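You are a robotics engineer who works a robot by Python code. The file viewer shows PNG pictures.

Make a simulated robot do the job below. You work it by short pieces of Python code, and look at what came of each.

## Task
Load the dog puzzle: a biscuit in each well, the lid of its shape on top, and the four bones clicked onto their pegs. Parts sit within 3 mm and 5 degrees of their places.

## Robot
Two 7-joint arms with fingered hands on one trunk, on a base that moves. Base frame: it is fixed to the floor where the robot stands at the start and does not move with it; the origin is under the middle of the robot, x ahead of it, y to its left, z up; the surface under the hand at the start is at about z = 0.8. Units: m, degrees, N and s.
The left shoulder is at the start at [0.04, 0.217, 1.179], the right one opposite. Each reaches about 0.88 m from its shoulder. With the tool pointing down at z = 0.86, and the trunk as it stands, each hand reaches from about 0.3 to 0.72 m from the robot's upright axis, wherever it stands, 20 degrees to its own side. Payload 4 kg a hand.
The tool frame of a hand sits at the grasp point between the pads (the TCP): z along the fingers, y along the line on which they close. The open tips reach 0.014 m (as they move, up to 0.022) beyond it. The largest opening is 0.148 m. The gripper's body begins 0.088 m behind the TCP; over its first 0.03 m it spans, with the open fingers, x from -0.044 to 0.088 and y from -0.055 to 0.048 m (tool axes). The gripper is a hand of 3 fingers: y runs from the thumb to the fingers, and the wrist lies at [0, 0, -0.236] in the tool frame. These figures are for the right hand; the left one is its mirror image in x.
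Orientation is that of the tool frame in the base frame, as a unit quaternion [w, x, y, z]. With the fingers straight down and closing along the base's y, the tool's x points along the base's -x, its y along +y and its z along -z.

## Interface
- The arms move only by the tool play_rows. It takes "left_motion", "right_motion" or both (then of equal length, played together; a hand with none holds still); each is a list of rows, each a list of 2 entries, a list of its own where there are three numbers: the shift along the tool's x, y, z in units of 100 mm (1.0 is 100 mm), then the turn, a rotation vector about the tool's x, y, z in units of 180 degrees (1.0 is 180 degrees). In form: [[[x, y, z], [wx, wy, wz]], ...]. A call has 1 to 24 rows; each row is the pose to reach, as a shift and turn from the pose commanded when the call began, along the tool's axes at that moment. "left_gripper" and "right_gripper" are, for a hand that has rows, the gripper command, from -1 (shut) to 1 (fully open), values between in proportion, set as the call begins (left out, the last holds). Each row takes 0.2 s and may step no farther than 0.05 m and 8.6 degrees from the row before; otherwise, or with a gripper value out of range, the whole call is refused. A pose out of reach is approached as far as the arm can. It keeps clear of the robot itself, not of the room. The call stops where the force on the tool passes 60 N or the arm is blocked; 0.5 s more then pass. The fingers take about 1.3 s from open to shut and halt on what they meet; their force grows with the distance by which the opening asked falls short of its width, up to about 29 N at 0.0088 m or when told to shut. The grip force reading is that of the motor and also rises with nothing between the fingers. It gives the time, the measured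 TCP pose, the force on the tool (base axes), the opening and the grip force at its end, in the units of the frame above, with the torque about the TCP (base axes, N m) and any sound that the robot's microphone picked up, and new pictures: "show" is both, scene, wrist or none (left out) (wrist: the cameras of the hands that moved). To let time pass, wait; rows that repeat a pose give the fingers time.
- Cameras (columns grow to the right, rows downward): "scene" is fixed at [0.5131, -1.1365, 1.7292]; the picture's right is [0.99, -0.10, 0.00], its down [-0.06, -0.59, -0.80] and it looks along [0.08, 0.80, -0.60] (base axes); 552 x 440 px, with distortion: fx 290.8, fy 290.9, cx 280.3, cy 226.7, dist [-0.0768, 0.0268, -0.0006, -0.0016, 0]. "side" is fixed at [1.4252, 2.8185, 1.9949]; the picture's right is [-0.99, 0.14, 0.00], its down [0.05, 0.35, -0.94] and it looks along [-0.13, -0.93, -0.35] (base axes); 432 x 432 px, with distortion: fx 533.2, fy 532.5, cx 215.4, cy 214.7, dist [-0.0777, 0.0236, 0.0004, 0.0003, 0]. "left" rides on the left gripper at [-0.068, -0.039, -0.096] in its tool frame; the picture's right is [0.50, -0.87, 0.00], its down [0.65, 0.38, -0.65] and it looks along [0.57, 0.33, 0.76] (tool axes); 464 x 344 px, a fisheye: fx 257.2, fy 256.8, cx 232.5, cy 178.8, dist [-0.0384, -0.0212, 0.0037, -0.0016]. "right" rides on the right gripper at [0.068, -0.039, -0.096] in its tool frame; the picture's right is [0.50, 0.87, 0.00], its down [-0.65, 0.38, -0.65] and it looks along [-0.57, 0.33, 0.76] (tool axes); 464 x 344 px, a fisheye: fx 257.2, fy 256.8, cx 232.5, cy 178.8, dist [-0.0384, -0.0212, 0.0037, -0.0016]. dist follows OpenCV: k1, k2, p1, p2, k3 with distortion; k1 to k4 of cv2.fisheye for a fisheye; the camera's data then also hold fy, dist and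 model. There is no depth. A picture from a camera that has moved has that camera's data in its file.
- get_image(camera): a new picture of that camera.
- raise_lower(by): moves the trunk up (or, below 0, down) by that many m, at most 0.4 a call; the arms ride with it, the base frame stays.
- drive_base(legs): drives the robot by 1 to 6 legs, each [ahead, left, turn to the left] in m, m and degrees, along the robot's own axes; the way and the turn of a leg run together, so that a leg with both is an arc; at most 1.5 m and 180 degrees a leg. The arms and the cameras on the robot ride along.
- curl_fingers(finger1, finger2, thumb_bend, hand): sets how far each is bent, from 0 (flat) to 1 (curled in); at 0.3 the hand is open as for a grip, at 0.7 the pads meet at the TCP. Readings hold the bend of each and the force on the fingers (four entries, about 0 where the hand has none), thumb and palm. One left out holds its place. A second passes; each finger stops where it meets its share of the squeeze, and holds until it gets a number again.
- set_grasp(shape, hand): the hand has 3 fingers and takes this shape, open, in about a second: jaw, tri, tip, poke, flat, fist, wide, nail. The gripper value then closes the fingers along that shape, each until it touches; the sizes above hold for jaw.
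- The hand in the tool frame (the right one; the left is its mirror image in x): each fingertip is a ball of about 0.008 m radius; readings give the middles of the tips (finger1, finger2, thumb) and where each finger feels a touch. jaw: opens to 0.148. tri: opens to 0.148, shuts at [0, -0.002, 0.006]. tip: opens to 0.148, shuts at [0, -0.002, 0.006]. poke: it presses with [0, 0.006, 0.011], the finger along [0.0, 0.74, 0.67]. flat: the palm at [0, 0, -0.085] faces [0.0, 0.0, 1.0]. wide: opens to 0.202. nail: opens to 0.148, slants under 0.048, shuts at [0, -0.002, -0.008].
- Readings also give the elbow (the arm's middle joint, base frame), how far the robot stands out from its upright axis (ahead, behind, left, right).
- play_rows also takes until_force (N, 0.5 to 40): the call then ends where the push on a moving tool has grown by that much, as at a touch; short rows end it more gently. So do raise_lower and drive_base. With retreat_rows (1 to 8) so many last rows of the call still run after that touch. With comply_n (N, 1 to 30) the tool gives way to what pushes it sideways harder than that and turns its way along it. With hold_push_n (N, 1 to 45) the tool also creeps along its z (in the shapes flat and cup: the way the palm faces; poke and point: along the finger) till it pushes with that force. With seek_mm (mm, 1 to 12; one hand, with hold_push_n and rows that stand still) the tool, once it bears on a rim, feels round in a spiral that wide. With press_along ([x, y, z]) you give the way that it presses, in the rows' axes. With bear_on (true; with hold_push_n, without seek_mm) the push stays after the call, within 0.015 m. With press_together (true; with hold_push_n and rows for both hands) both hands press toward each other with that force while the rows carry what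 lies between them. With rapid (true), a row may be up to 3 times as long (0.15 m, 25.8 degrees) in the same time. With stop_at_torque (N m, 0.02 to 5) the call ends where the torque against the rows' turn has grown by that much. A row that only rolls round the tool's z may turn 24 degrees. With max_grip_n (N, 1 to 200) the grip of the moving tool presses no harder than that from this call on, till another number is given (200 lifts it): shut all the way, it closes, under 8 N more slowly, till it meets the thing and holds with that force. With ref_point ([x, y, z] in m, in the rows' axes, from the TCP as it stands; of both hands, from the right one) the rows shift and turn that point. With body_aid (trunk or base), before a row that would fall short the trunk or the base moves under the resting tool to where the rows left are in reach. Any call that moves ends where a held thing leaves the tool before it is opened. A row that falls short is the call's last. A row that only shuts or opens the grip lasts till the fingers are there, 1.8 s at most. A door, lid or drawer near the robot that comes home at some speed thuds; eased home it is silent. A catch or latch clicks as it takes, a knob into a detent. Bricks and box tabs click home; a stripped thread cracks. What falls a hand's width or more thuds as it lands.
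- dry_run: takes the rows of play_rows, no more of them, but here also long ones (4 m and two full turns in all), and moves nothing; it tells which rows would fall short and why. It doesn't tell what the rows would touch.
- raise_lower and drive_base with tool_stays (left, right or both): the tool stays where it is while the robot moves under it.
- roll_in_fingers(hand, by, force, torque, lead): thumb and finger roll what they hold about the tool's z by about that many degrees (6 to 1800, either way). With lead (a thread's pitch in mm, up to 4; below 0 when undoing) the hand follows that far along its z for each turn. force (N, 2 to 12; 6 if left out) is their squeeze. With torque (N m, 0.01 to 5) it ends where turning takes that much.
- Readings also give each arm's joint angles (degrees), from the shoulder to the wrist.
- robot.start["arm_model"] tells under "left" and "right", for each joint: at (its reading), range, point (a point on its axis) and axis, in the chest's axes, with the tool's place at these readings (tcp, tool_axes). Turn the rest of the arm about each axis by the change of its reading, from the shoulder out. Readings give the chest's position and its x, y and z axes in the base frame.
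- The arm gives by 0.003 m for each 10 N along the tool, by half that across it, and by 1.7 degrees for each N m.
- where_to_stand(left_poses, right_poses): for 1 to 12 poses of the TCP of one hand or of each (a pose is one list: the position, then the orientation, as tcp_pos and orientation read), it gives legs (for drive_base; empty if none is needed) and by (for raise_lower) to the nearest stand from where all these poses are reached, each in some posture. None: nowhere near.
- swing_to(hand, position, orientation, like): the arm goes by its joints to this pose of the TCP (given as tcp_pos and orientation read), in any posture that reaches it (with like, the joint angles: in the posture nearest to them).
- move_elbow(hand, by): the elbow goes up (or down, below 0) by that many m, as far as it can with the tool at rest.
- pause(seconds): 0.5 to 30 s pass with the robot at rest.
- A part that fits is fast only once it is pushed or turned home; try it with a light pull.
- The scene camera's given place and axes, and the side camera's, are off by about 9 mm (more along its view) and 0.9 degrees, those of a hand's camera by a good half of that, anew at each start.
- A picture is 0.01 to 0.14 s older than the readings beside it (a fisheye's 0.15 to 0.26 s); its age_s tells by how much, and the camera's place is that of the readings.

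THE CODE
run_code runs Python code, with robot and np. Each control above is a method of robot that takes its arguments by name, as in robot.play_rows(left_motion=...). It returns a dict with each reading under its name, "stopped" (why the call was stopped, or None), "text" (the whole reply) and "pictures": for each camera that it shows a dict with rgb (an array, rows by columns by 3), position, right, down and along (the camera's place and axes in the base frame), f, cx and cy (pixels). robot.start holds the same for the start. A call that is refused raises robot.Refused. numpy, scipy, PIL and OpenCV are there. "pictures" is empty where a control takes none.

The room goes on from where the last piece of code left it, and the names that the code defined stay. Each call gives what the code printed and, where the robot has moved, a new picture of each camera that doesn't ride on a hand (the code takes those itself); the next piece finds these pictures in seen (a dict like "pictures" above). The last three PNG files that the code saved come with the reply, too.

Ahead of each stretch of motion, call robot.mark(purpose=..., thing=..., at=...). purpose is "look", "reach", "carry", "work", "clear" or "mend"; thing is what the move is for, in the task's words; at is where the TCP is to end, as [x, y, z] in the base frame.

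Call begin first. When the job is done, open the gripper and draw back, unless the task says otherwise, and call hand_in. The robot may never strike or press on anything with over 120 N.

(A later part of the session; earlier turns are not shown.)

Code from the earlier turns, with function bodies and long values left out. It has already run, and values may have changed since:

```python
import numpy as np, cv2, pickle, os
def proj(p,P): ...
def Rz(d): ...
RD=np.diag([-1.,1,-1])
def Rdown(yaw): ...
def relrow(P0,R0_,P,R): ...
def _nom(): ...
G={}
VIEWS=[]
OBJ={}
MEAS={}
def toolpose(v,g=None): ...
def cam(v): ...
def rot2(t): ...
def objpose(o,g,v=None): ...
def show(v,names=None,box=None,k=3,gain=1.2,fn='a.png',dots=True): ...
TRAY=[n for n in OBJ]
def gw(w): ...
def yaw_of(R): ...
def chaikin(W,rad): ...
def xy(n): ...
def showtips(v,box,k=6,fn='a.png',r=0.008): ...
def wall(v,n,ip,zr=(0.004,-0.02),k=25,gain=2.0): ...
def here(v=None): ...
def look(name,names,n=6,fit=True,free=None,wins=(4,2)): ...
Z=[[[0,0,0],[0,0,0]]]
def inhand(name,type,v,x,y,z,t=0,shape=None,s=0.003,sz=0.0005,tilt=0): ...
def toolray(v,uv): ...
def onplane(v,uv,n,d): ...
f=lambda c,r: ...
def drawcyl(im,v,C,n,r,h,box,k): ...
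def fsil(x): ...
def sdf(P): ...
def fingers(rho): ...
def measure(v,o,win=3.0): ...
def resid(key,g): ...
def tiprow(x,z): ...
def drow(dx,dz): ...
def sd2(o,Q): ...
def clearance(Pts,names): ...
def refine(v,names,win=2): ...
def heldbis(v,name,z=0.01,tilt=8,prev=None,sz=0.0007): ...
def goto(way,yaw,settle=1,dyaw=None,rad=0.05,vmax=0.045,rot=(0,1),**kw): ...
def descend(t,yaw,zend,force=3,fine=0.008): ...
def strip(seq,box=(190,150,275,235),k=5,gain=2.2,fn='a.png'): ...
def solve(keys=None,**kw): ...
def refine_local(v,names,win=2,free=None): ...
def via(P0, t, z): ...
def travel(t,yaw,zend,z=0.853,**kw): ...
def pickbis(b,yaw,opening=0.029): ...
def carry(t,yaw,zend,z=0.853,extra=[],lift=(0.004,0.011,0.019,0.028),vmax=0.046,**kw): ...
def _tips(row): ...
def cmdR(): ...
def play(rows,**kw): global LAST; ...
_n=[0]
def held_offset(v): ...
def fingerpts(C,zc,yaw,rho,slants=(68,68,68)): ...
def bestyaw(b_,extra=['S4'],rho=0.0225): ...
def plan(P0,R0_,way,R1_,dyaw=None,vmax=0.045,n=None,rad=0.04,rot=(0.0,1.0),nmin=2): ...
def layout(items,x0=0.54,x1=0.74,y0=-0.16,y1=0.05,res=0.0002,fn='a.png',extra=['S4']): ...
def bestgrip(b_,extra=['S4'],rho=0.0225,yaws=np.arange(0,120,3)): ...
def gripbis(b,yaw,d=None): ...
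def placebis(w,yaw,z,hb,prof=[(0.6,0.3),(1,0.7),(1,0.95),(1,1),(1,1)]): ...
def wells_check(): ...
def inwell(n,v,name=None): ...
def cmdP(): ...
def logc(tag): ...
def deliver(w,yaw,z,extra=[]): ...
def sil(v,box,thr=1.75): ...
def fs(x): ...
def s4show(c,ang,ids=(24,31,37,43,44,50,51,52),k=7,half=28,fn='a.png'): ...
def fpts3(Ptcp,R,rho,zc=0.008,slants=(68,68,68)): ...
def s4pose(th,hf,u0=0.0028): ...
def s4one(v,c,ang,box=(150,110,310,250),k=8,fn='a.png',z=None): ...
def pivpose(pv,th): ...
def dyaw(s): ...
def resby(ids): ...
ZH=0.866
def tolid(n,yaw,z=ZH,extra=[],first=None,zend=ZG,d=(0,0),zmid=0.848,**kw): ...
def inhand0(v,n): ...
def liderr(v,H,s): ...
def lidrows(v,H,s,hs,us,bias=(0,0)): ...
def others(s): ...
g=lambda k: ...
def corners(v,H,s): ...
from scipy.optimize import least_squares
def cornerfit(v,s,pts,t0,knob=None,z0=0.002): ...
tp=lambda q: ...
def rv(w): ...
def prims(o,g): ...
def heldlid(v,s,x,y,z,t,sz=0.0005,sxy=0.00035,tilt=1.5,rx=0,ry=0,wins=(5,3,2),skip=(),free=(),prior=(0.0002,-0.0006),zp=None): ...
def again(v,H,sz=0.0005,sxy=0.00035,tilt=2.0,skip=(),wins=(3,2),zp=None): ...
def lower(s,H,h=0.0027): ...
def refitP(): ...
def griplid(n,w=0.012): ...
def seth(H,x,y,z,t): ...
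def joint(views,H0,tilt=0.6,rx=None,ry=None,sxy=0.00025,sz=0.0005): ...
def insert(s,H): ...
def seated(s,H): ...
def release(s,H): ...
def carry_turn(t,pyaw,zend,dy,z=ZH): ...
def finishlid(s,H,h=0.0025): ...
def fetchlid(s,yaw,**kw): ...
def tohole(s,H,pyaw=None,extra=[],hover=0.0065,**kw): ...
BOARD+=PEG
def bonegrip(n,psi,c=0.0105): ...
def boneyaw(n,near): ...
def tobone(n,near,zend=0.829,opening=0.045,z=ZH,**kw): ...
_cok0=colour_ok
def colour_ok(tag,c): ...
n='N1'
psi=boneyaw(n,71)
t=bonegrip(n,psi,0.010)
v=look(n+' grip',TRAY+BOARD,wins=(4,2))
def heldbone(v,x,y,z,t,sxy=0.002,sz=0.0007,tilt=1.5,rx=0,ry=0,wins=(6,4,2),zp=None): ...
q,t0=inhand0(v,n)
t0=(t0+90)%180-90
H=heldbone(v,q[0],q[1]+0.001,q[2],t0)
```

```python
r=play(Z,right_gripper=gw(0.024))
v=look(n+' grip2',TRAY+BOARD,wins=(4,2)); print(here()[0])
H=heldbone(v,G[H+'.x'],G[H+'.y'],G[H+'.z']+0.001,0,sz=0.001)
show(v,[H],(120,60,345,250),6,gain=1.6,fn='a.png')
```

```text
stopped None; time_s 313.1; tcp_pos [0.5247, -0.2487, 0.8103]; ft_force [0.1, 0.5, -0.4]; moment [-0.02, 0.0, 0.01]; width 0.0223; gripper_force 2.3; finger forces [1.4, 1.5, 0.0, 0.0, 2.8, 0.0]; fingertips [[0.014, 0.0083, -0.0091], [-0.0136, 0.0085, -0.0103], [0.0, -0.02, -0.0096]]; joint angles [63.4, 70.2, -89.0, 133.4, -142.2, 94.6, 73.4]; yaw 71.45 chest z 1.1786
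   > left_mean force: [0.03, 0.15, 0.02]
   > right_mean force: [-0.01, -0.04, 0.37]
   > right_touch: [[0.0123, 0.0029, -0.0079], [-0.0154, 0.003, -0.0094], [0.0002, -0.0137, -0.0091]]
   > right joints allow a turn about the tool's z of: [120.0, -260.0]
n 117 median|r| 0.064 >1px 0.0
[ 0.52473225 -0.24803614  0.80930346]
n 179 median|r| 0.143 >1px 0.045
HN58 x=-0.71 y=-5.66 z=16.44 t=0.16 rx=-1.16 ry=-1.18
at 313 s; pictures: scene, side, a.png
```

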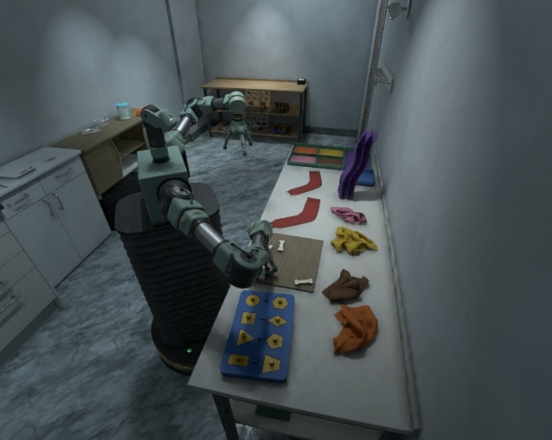

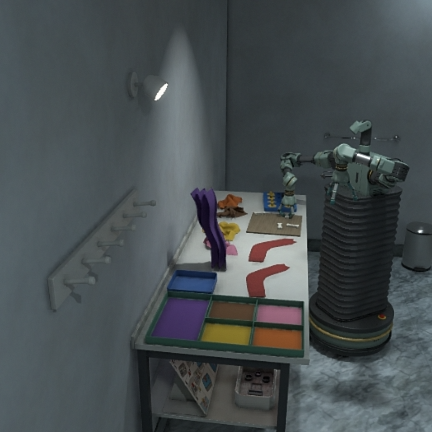

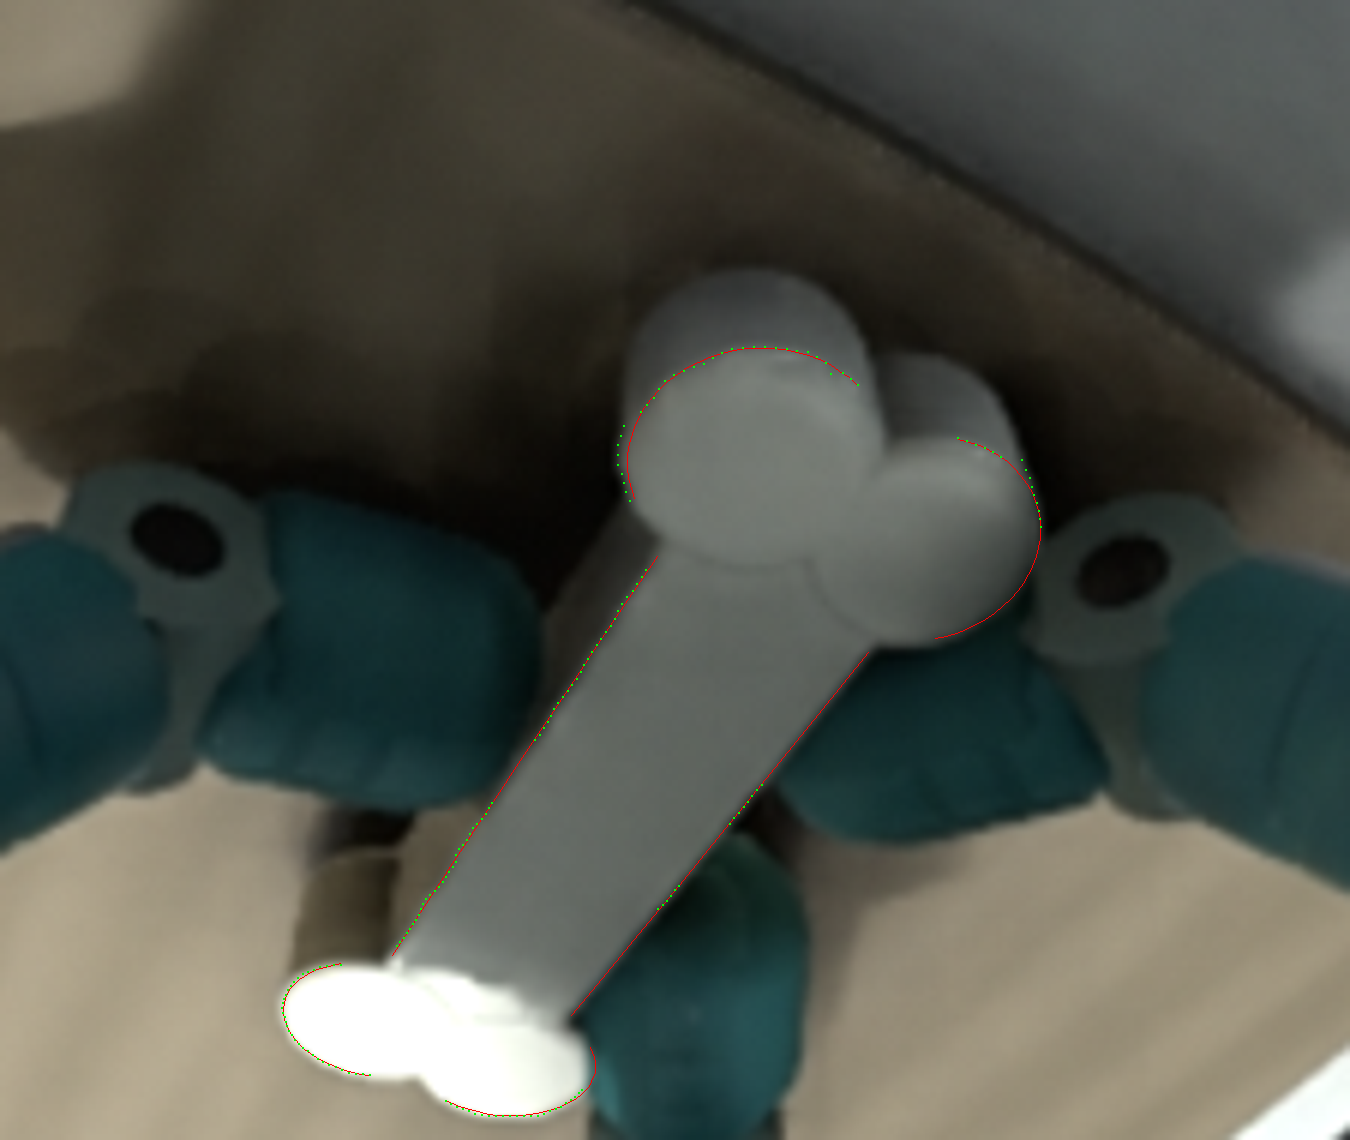

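```python
BH=0.0136; PH=0.009
def boneerr(v,H,k):
    P,R=objpose(OBJ[H],G,v); b=P-R[:,2]*BH; ang=G[k+'.t']; e=b[:2]-xy(k); eb=rot2(-ang)@e
    a=(np.degrees(np.arctan2(R[1,0],R[0,0])-ang)+90)%180-90; up=rot2(-ang)@R[:2,2]
    print('bone error along/across mm',(eb*1000).round(2),'deg',round(a,2),'bottom over board',round((b[2]-G['z_board'])*1000,1),'lean along/across',np.degrees(up).round(1))
    return e,a,b,R
def againb(v,H,sz=0.0008,tilt=2,wins=(5,3,2),zp=None):
    g=lambda k:G[H+'.'+k]
    return heldbone(v,g('x'),g('y'),g('z'),np.degrees(g('t')),sz=sz,tilt=tilt,rx=g('rx'),ry=g('ry'),wins=wins,zp=zp)
def topeg(k,H,near=-11.55,dz=0.0,**kw):
    g=lambda q:G[H+'.'+q]; y0=yaw_of(here()[1]); pyaw=near-np.degrees(g('t'))
    t=xy(k)-rot2(np.radians(pyaw))@np.array([g('x'),g('y')]); zend=G['z_board']+PH+0.0045+BH-g('z')-dz
    robot.mark(purpose='carry',thing='bone',at=[float(t[0]),float(t[1]),0.825])
    r=carry(t,pyaw,zend,z=0.864,dyaw=(pyaw-y0+180)%360-180,vmax=0.047,**kw)
    v=look(k+' hover',[b for b in BOARD if b!=k],wins=(6,4,2),n=10); logc('hover')
    H=againb(v,H,sz=0.001,zp=g('z')+dz); boneerr(v,H,k)
    show(v,[H,k],(120,60,345,270),5,gain=1.6,fn='a.png'); show(v,None,None,3,gain=1.3,fn='b.png'); return H
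H=topeg('K3',H,dz=0.001,lift=(0.0005,0.004,0.012,0.024),right_gripper=gw(0.0207))
```

```text
stopped None; time_s 317.6; tcp_pos [0.484, -0.6499, 0.8387]; ft_force [-0.4, 0.2, -0.4]; moment [0.03, -0.04, 0.02]; width 0.0211; gripper_force 1.9; finger forces [1.3, 1.2, 0.1, 0.0, 2.5, 0.1]; fingertips [[0.0134, 0.0107, -0.0092], [-0.0139, 0.0098, -0.0086], [-0.0004, -0.0196, -0.0085]]; joint angles [71.0, 111.1, -101.7, 92.1, -103.2, 71.1, 78.4]; yaw -11.59 chest z 1.1825
   > right_touch: [[0.0148, 0.0022, -0.0079], [-0.017, 0.0037, -0.0083], [0.0003, -0.0133, -0.0079]]
   > right joints allow a turn about the tool's z of: [100.0, -250.0]
n 812 median|r| 0.277 >1px 0.044
hover actual - commanded mm [0.3 1.3 0.4] reading - commanded [-0.3 -0.   0.8]
n 160 median|r| 0.285 >1px 0.069
HN59 x=-0.46 y=-5.54 z=14.76 t=0.11 rx=0.14 ry=-0.25
bone error along/across mm [-0.4   0.07] deg 0.18 bottom over board 11.4 lean along/across [0.1 0. ]
at 318 s; pictures: scene, side, a.png, b.png
```

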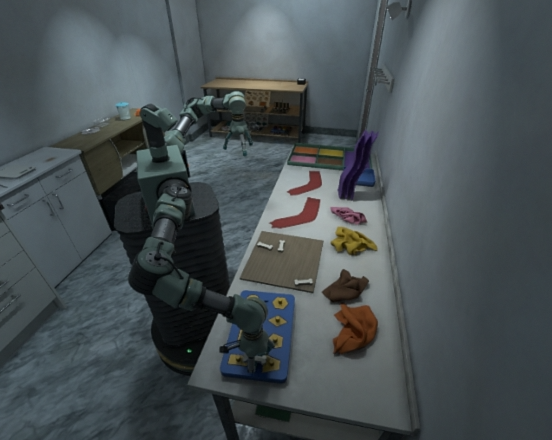

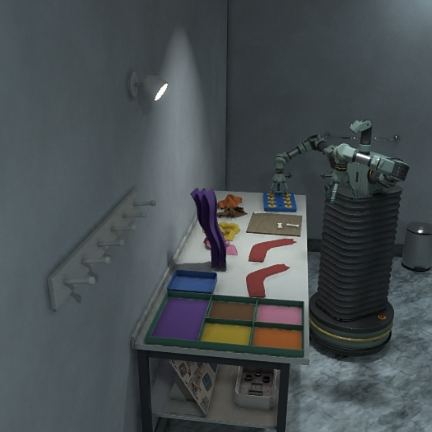

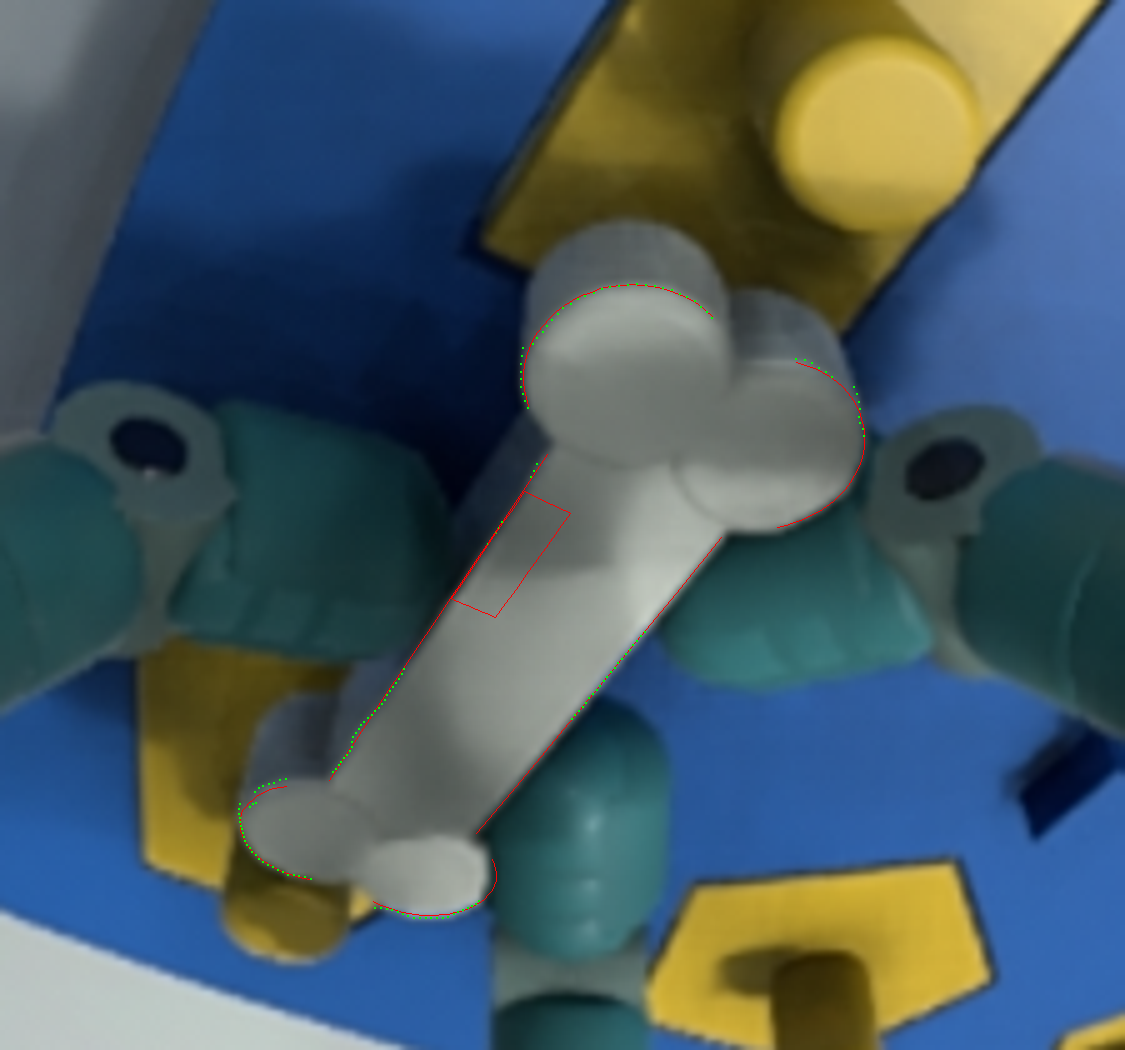

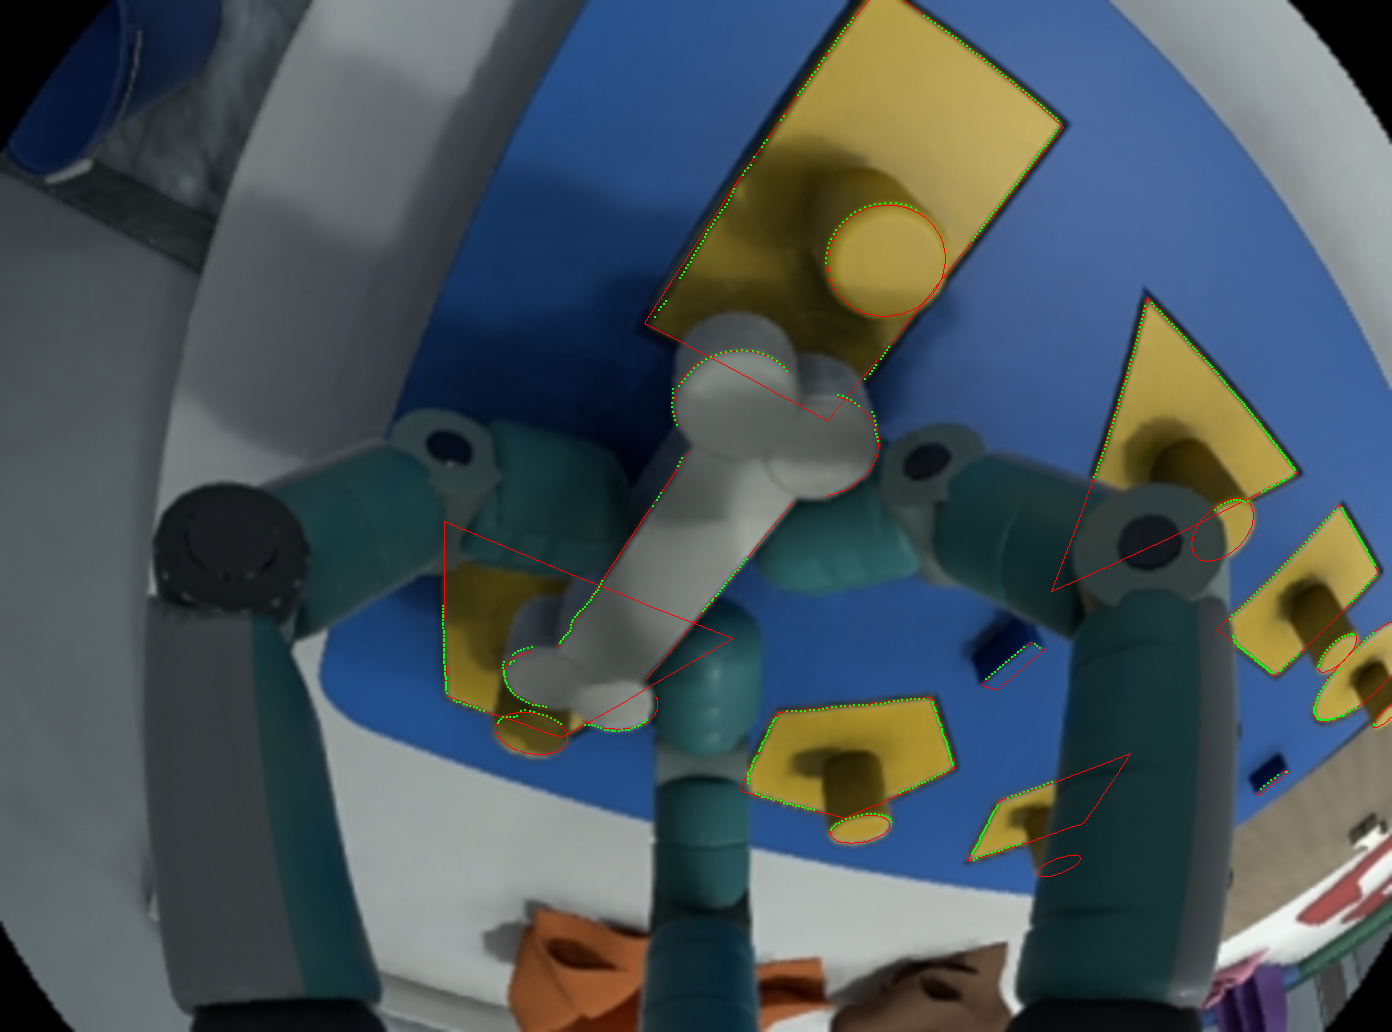

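```python
PL=[b for b in BOARD if b[0]=='P']
def refineP(vs):
    ids=[x['id'] for x in vs]
    solve([k for k in MEAS if k[1][0] in 'PRK'and (k[1][0]=='P' or k[0] in ids)],free=lambda u:(u[0]=='P' and '.' in u) or any(u.startswith('v%d_'%i) for i in ids))
v=VIEWS[-1]; refineP([v]); boneerr(v,H,'K3')
def bonerows(v,H,k,hs,us,bias=(0,0)):
    e,a,b,RL=boneerr(v,H,k); P0,Rr=here(v); rows=[]
    tl=np.cross(RL[:,2],[0,0,1]); kk=0.8 if np.degrees(np.linalg.norm(tl))>1.2 else 0.0
    for h,u in zip(hs,us):
        Q=Rz(-a*u)@rv(tl*kk*u); bb=np.r_[b[:2]+(np.array(bias)-e)*u,G['z_board']+h]
        rows.append(relrow(P0,Rr,bb+Q@(P0-b),Q@Rr))
    return rows
def bonelook(k,H,name,**kw):
    v=look(k+' '+name,[b for b in BOARD if b!=k],wins=(4,2),n=8); H=againb(v,H,**kw); boneerr(v,H,k); print(here()[0]); return H
r=play(bonerows(v,H,'K3',[0.0108,0.0102,0.0102],[1,1,1],bias=(0,-0.0005)))
H=bonelook('K3',H,'low')
```

```text
n 10826 median|r| 0.181 >1px 0.02
bone error along/across mm [-0.51  0.03] deg 0.15 bottom over board 11.4 lean along/across [0. 0.]
bone error along/across mm [-0.51  0.03] deg 0.15 bottom over board 11.4 lean along/across [0. 0.]
stopped None; time_s 318.6; tcp_pos [0.4838, -0.6501, 0.8371]; ft_force [-0.8, 0.4, 0.0]; moment [-0.02, -0.01, 0.03]; width 0.0209; gripper_force 0.5; finger forces [0.9, 1.1, 0.0, 0.0, 2.0, 0.0]; fingertips [[0.0142, 0.0086, -0.0093], [-0.0138, 0.0091, -0.009], [-0.0004, -0.0196, -0.0085]]; joint angles [71.0, 110.9, -102.1, 91.8, -103.0, 70.8, 78.8]; yaw -12.17 chest z 1.1825
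   > right_touch: [[0.0161, 0.0027, -0.0092], [-0.0174, 0.0041, -0.0095], [0.0, -0.0141, -0.0078]]
   > right joints allow a turn about the tool's z of: [130.0, -250.0]
n 821 median|r| 0.23 >1px 0.016
n 153 median|r| 0.264 >1px 0.059
HN60 x=-0.58 y=-5.62 z=14.54 t=0.22 rx=-0.37 ry=-0.16
bone error along/across mm [-0.32 -0.73] deg -0.24 bottom over board 9.5 lean along/across [0.2 0.6]
[ 0.48480754 -0.64926815  0.83660551]
at 319 s; pictures: scene, side
```

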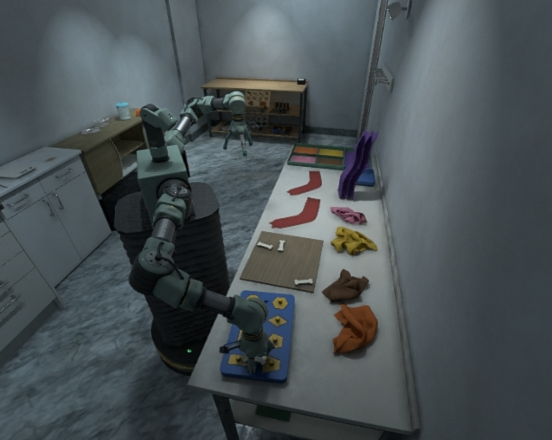

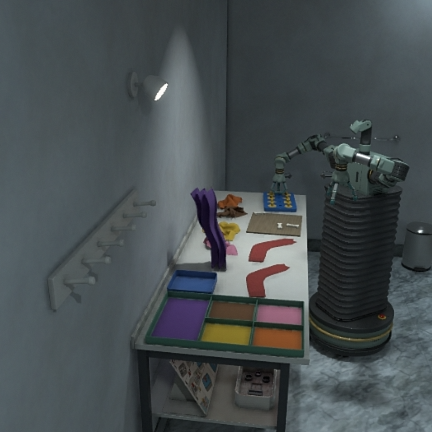

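```python
v=VIEWS[-1]
hs=[0.0096,0.0092,0.008,0.0062,0.0044,0.0028,0.0014,0.0002]
r=play(bonerows(v,H,'K3',hs,[1]*len(hs)),until_force=2.5)
H=bonelook('K3',H,'on',sz=0.0015,tilt=3)
show(VIEWS[-1],[H,'K3'],(120,60,345,270),5,gain=1.6,fn='a.png')
```

```text
bone error along/across mm [-0.32 -0.73] deg -0.24 bottom over board 9.5 lean along/across [0.2 0.6]
stopped None; time_s 320.6; tcp_pos [0.4853, -0.6505, 0.8283]; ft_force [-1.0, -0.1, 0.5]; moment [-0.01, 0.0, -0.02]; width 0.0213; gripper_force 3.0; finger forces [1.7, 2.1, 0.0, 0.0, 3.8, 0.1]; fingertips [[0.0142, 0.0086, -0.0093], [-0.0142, 0.0098, -0.009], [0.0004, -0.0181, -0.0085]]; joint angles [71.5, 110.3, -104.0, 91.3, -102.2, 68.4, 79.0]; yaw -11.71 chest z 1.1825
   > right_touch: [[0.0149, 0.0026, -0.0088], [-0.0143, 0.0031, -0.0061], [0.0, -0.0128, -0.0085]]
   > right joints allow a turn about the tool's z of: [90.0, -250.0]
n 795 median|r| 0.199 >1px 0.031
n 159 median|r| 0.172 >1px 0.075
HN61 x=-0.39 y=-5.49 z=16.15 t=0.25 rx=0.52 ry=2.98
bone error along/across mm [-0.07 -0.13] deg 0.25 bottom over board 2.2 lean along/across [ 2.7 -0.5]
[ 0.4856185  -0.64916975  0.82768632]
at 321 s; pictures: scene, side, a.png
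```

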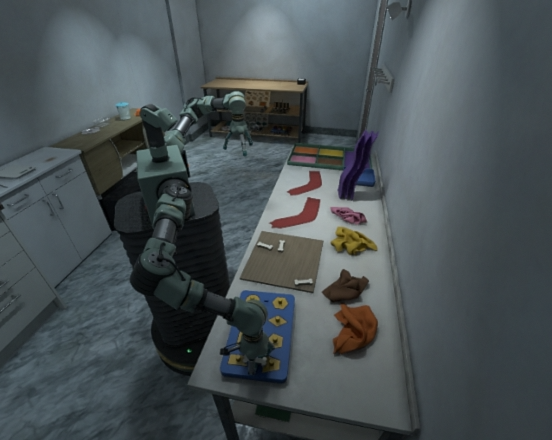

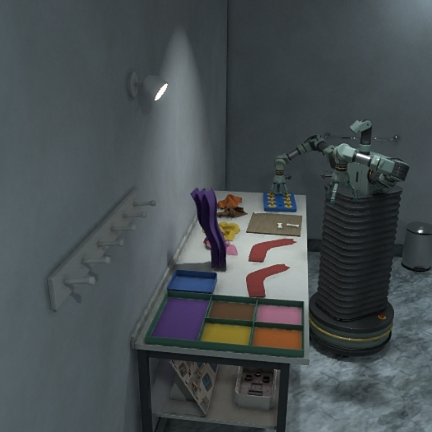

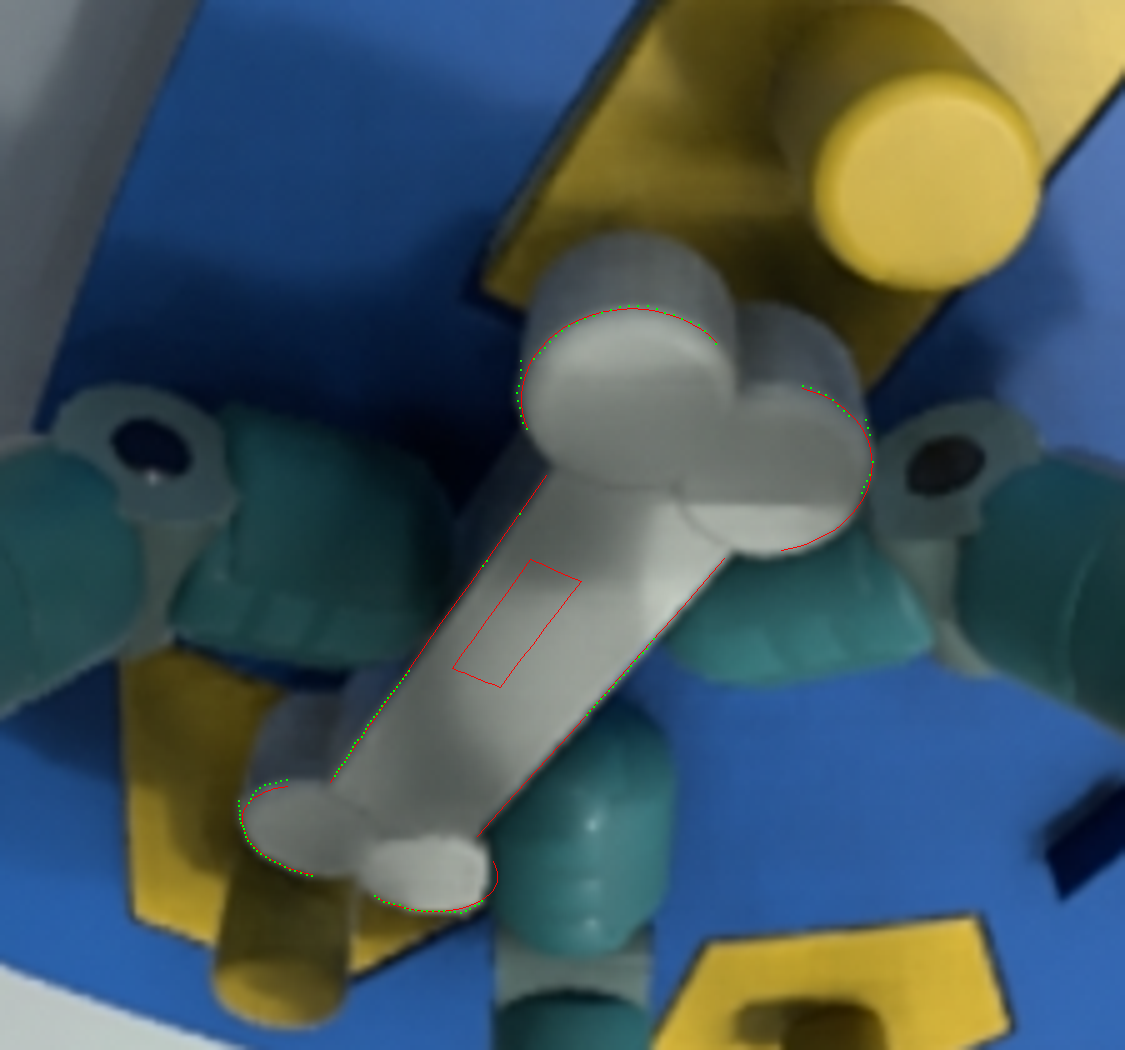

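```python
P0,Rr=here(); robot.mark(purpose='work',thing='bone',at=[float(P0[0]),float(P0[1]),0.829])
r=play(Z,right_gripper=gw(0.0255))
v=look('K3 eased',[b for b in BOARD if b!='K3'],wins=(4,2)); H=againb(v,H,sz=0.0015,tilt=3); e,a,b,RL=boneerr(v,H,'K3')
show(v,[H,'K3'],(120,60,345,270),5,gain=1.6,fn='a.png')
```

```text
stopped None; time_s 321.6; tcp_pos [0.4855, -0.6506, 0.8281]; ft_force [0.4, -0.3, 0.6]; moment [0.0, -0.02, 0.02]; width 0.0261; gripper_force 0.2; finger forces [1.1, 0.6, 0.1, 0.0, 0.2, 0.0]; fingertips [[0.0183, 0.0101, -0.008], [-0.0181, 0.0104, -0.0081], [-0.0003, -0.0209, -0.0077]]; joint angles [71.5, 110.2, -104.0, 91.2, -102.2, 68.4, 79.0]; yaw -11.59 chest z 1.1825
   > left_mean force: [0.0, 0.19, 0.22]
   > right_mean force: [-0.45, 0.5, 1.25]
   > right_touch: [[0.0187, 0.0091, -0.0022], [-0.02, 0.0092, -0.0048], -]
   > right joints allow a turn about the tool's z of: [90.0, -250.0]
n 793 median|r| 0.221 >1px 0.055
n 172 median|r| 0.214 >1px 0.029
HN62 x=-0.74 y=-5.79 z=16.45 t=-0.89 rx=1.07 ry=1.35
bone error along/across mm [ 0.33 -0.46] deg -0.82 bottom over board 2.0 lean along/across [ 1.2 -1. ]
at 322 s; pictures: scene, side, a.png
```

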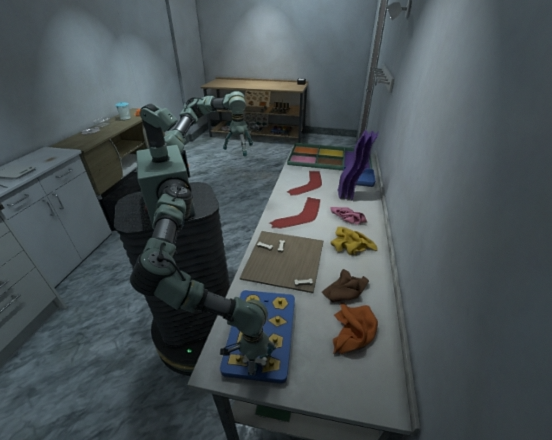

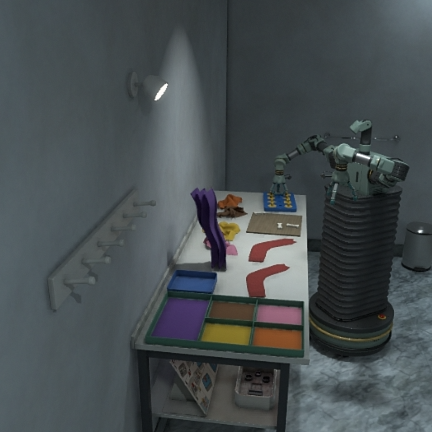

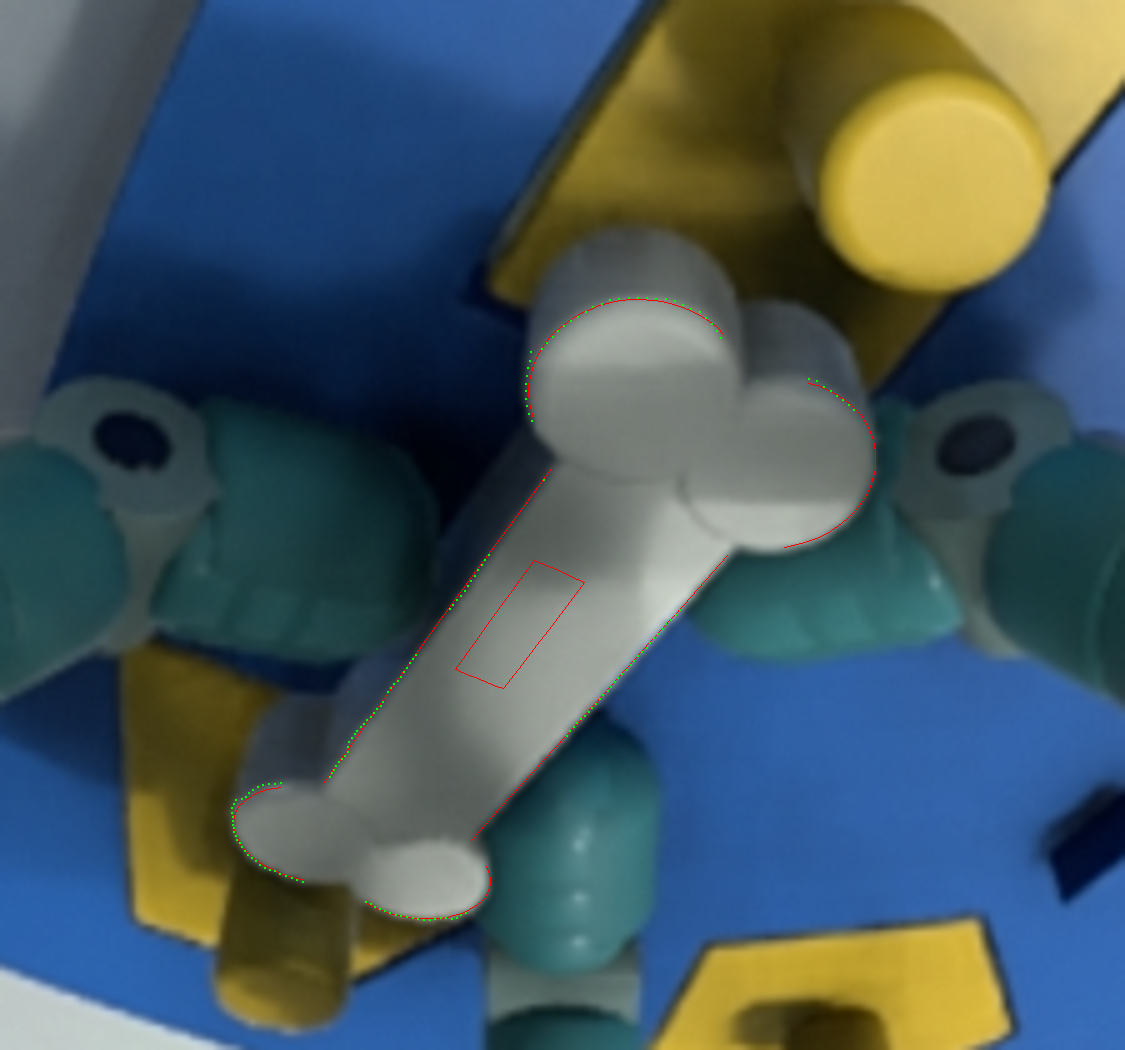

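```python
P0,Rr=here()
r=play([relrow(P0,Rr,P0+[0,0,d],Rr) for d in (0.003,0.0048,0.0048)])
r=play(Z,right_gripper=gw(0.016))
v=look('K3 regrip',[b for b in BOARD if b!='K3'],wins=(4,2)); print(here()[0])
G[H+'.z']-=0.003; H=againb(v,H,sz=0.002,tilt=3,wins=(7,5,3,2)); e,a,b,RL=boneerr(v,H,'K3')
show(v,[H,'K3'],(120,60,345,270),5,gain=1.6,fn='a.png')
```

```text
stopped None; time_s 322.6; tcp_pos [0.4856, -0.651, 0.8328]; ft_force [-0.3, -0.2, -0.8]; moment [0.0, 0.04, -0.03]; width 0.0257; gripper_force 0.1; finger forces [0.1, 0.2, 0.0, 0.1, 0.3, 0.0]; fingertips [[0.0177, 0.011, -0.0088], [-0.0182, 0.0109, -0.0076], [-0.0003, -0.0209, -0.0077]]; joint angles [71.1, 110.5, -102.9, 91.6, -102.5, 69.3, 78.8]; yaw -11.59 chest z 1.1825
   > right_touch: [-, -, [-0.0001, -0.0134, -0.0086]]
   > right joints allow a turn about the tool's z of: [90.0, -250.0]
stopped None; time_s 323.8; tcp_pos [0.4855, -0.6513, 0.8329]; ft_force [-0.2, -0.7, -0.5]; moment [0.0, 0.0, -0.03]; width 0.0164; gripper_force 10.6; finger forces [14.1, 11.4, 0.1, 0.0, 19.6, 0.0]; fingertips [[0.0079, 0.0089, -0.0112], [-0.0067, 0.0094, -0.0121], [-0.0003, -0.0178, -0.0087]]; joint angles [71.1, 110.6, -102.9, 91.5, -102.5, 69.3, 78.7]; yaw -11.71 chest z 1.1825
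   > left_mean force: [-0.07, -0.13, 0.53]
   > right_mean force: [-0.09, 0.11, 0.18]
   > right_touch: [[0.0064, 0.0047, -0.0086], [-0.0015, 0.0037, -0.0062], [-0.0006, -0.0129, -0.0085]]
   > right joints allow a turn about the tool's z of: [90.0, -250.0]
n 822 median|r| 0.217 >1px 0.029
[ 0.48614607 -0.64937232  0.83185034]
n 110 median|r| 0.239 >1px 0.2
HN63 x=-1.29 y=-5.87 z=14.89 t=-0.37 rx=2.37 ry=1.05
bone error along/across mm [ 0.05 -0.17] deg -0.33 bottom over board 5.1 lean along/across [ 0.9 -2.3]
at 324 s; pictures: scene, side, a.png
```

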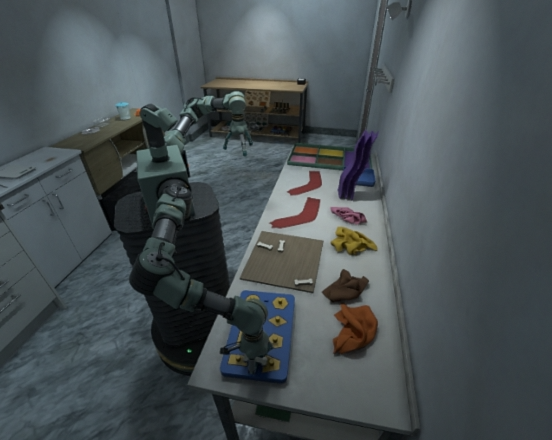

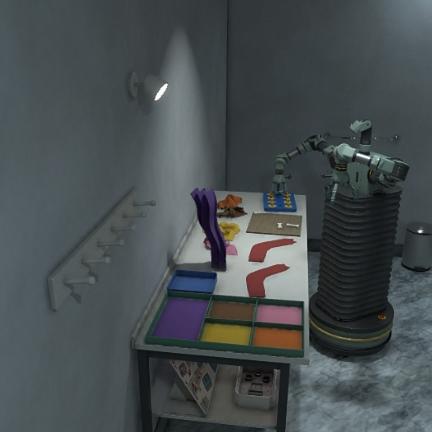

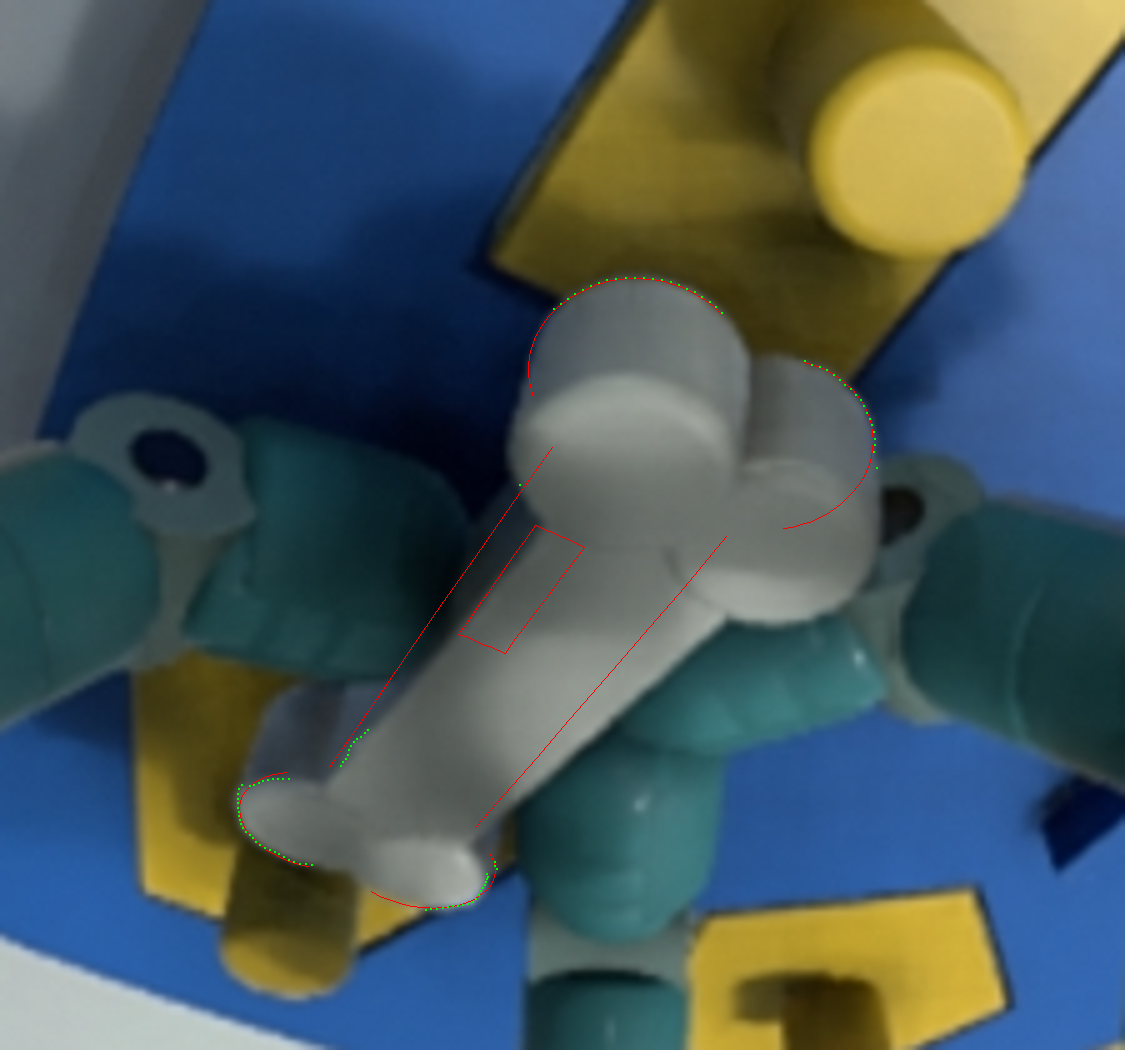

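```python
def bonefit(v,pts,x0):
    # pts: picture places of the four lobe tops: (-x,-y),(-x,+y),(+x,-y),(+x,+y)
    p=cam(v); Pt,Rt=toolpose(v); Rt=Rt@RD; a,b=G['bone_a'],G['bone_b']; Q=np.array([[-a,-b,0],[-a,b,0],[a,-b,0],[a,b,0]])
    def f(x):
        R=rv([x[4],x[5],0])@Rz(np.degrees(x[3])); return np.r_[(proj(p,Pt+(x[:3]+Q@R.T)@Rt.T)-pts).ravel(),x[4]/0.1,(x[1]+0.005)/0.001]
    so=least_squares(f,x0,x_scale=[1e-3]*3+[.02]*3); print((so.x[:3]*1000).round(2),np.degrees(so.x[3:]).round(2),so.fun.round(1)); return so.x
tp=lambda q:(np.array(q)+0.5)/5-0.5+[120,60]
x=bonefit(v,tp([[620,462],[772,542],[300,822],[418,872]]),np.array([0,-0.005,0.018,0,0,0.15]))
H=heldbone(v,x[0],x[1],x[2],np.degrees(x[3]),sz=0.003,tilt=12,rx=x[4],ry=x[5],wins=(3,2)); e,a,b,RL=boneerr(v,H,'K3')
show(v,[H,'K3'],(120,60,345,270),5,gain=1.6,fn='a.png')
```

```text
[-0.29 -6.49 20.  ] [-0.49  3.48 10.24] [ 0.6  0.1 -0.5 -0.1  1.5  0.7 -1.  -0.5  0.6 -1.5]
n 173 median|r| 0.333 >1px 0.087
HN64 x=1.27 y=-5.36 z=18.37 t=-1.21 rx=3.30 ry=9.10
bone error along/across mm [0.71 0.56] deg -0.95 bottom over board 8.7 lean along/across [ 8.9 -3.2]
at 324 s; pictures: a.png
```

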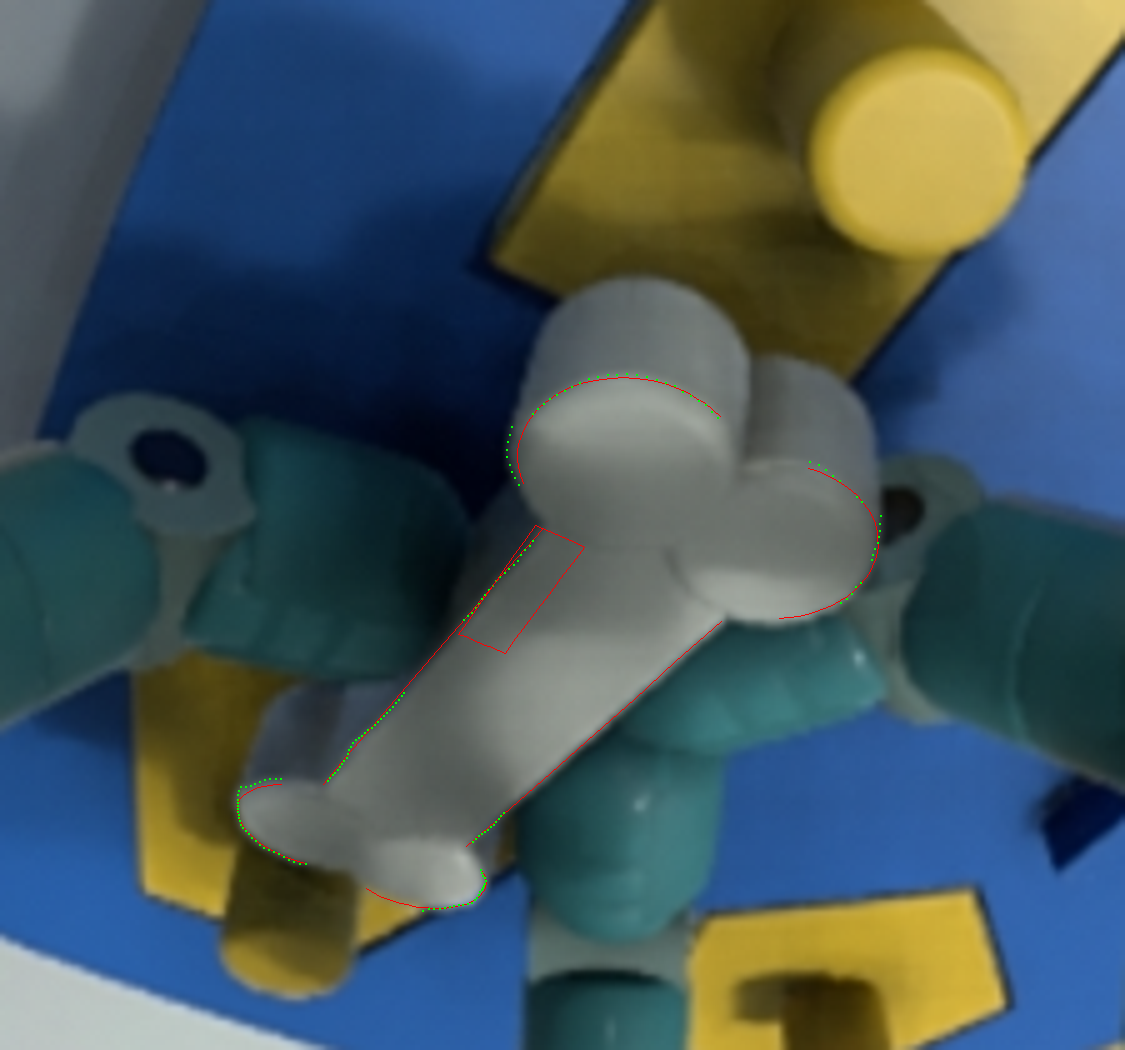

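```python
v=VIEWS[-1]; e,a,b,RL=boneerr(v,H,'K3'); P0,Rr=here(); tl=np.cross(RL[:,2],[0,0,1]); rows=[]
for h,u in [(0.0087,0.5),(0.0084,1),(0.0074,1),(0.006,1),(0.0048,1),(0.0036,1)]:
    Q=Rz(-a*u)@rv(tl*0.55*u); bb=np.r_[b[:2]-e*u*0.9,G['z_board']+h]; rows.append(relrow(P0,Rr,bb+Q@(P0-b),Q@Rr))
robot.mark(purpose='mend',thing='bone (rose off its peg in the fingers)',at=[float(P0[0]),float(P0[1]),0.828])
r=play(rows,until_force=4)
H=bonelook('K3',H,'on2',sz=0.0015,tilt=10)
show(VIEWS[-1],[H,'K3'],(120,60,345,270),5,gain=1.6,fn='a.png')
```

```text
bone error along/across mm [0.71 0.56] deg -0.95 bottom over board 8.7 lean along/across [ 8.9 -3.2]
stopped None; time_s 325.2; tcp_pos [0.4853, -0.6512, 0.8272]; ft_force [2.6, 0.3, 0.9]; moment [0.0, 0.01, 0.01]; width 0.0191; gripper_force 10.3; finger forces [5.6, 7.5, 0.0, 0.0, 12.6, 0.0]; fingertips [[0.0108, 0.0078, -0.0095], [-0.0125, 0.0078, -0.0101], [0.0, -0.019, -0.0093]]; joint angles [72.3, 112.9, -105.3, 95.9, -105.5, 62.4, 84.4]; yaw -10.79 chest z 1.1825
   > right_touch: [[0.0113, 0.0014, -0.0092], [-0.0115, 0.0024, -0.0059], [-0.0007, -0.0138, -0.0072]]
   > right joints allow a turn about the tool's z of: [90.0, -260.0]
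n 794 median|r| 0.237 >1px 0.02
n 137 median|r| 0.254 >1px 0.109
HN65 x=0.39 y=-5.68 z=16.85 t=-0.22 rx=-1.06 ry=9.10
bone error along/across mm [-0.66 -0.33] deg 0.14 bottom over board 3.2 lean along/across [4.3 2.6]
[ 0.48595403 -0.64893889  0.82781738]
at 325 s; pictures: scene, side, a.png
```

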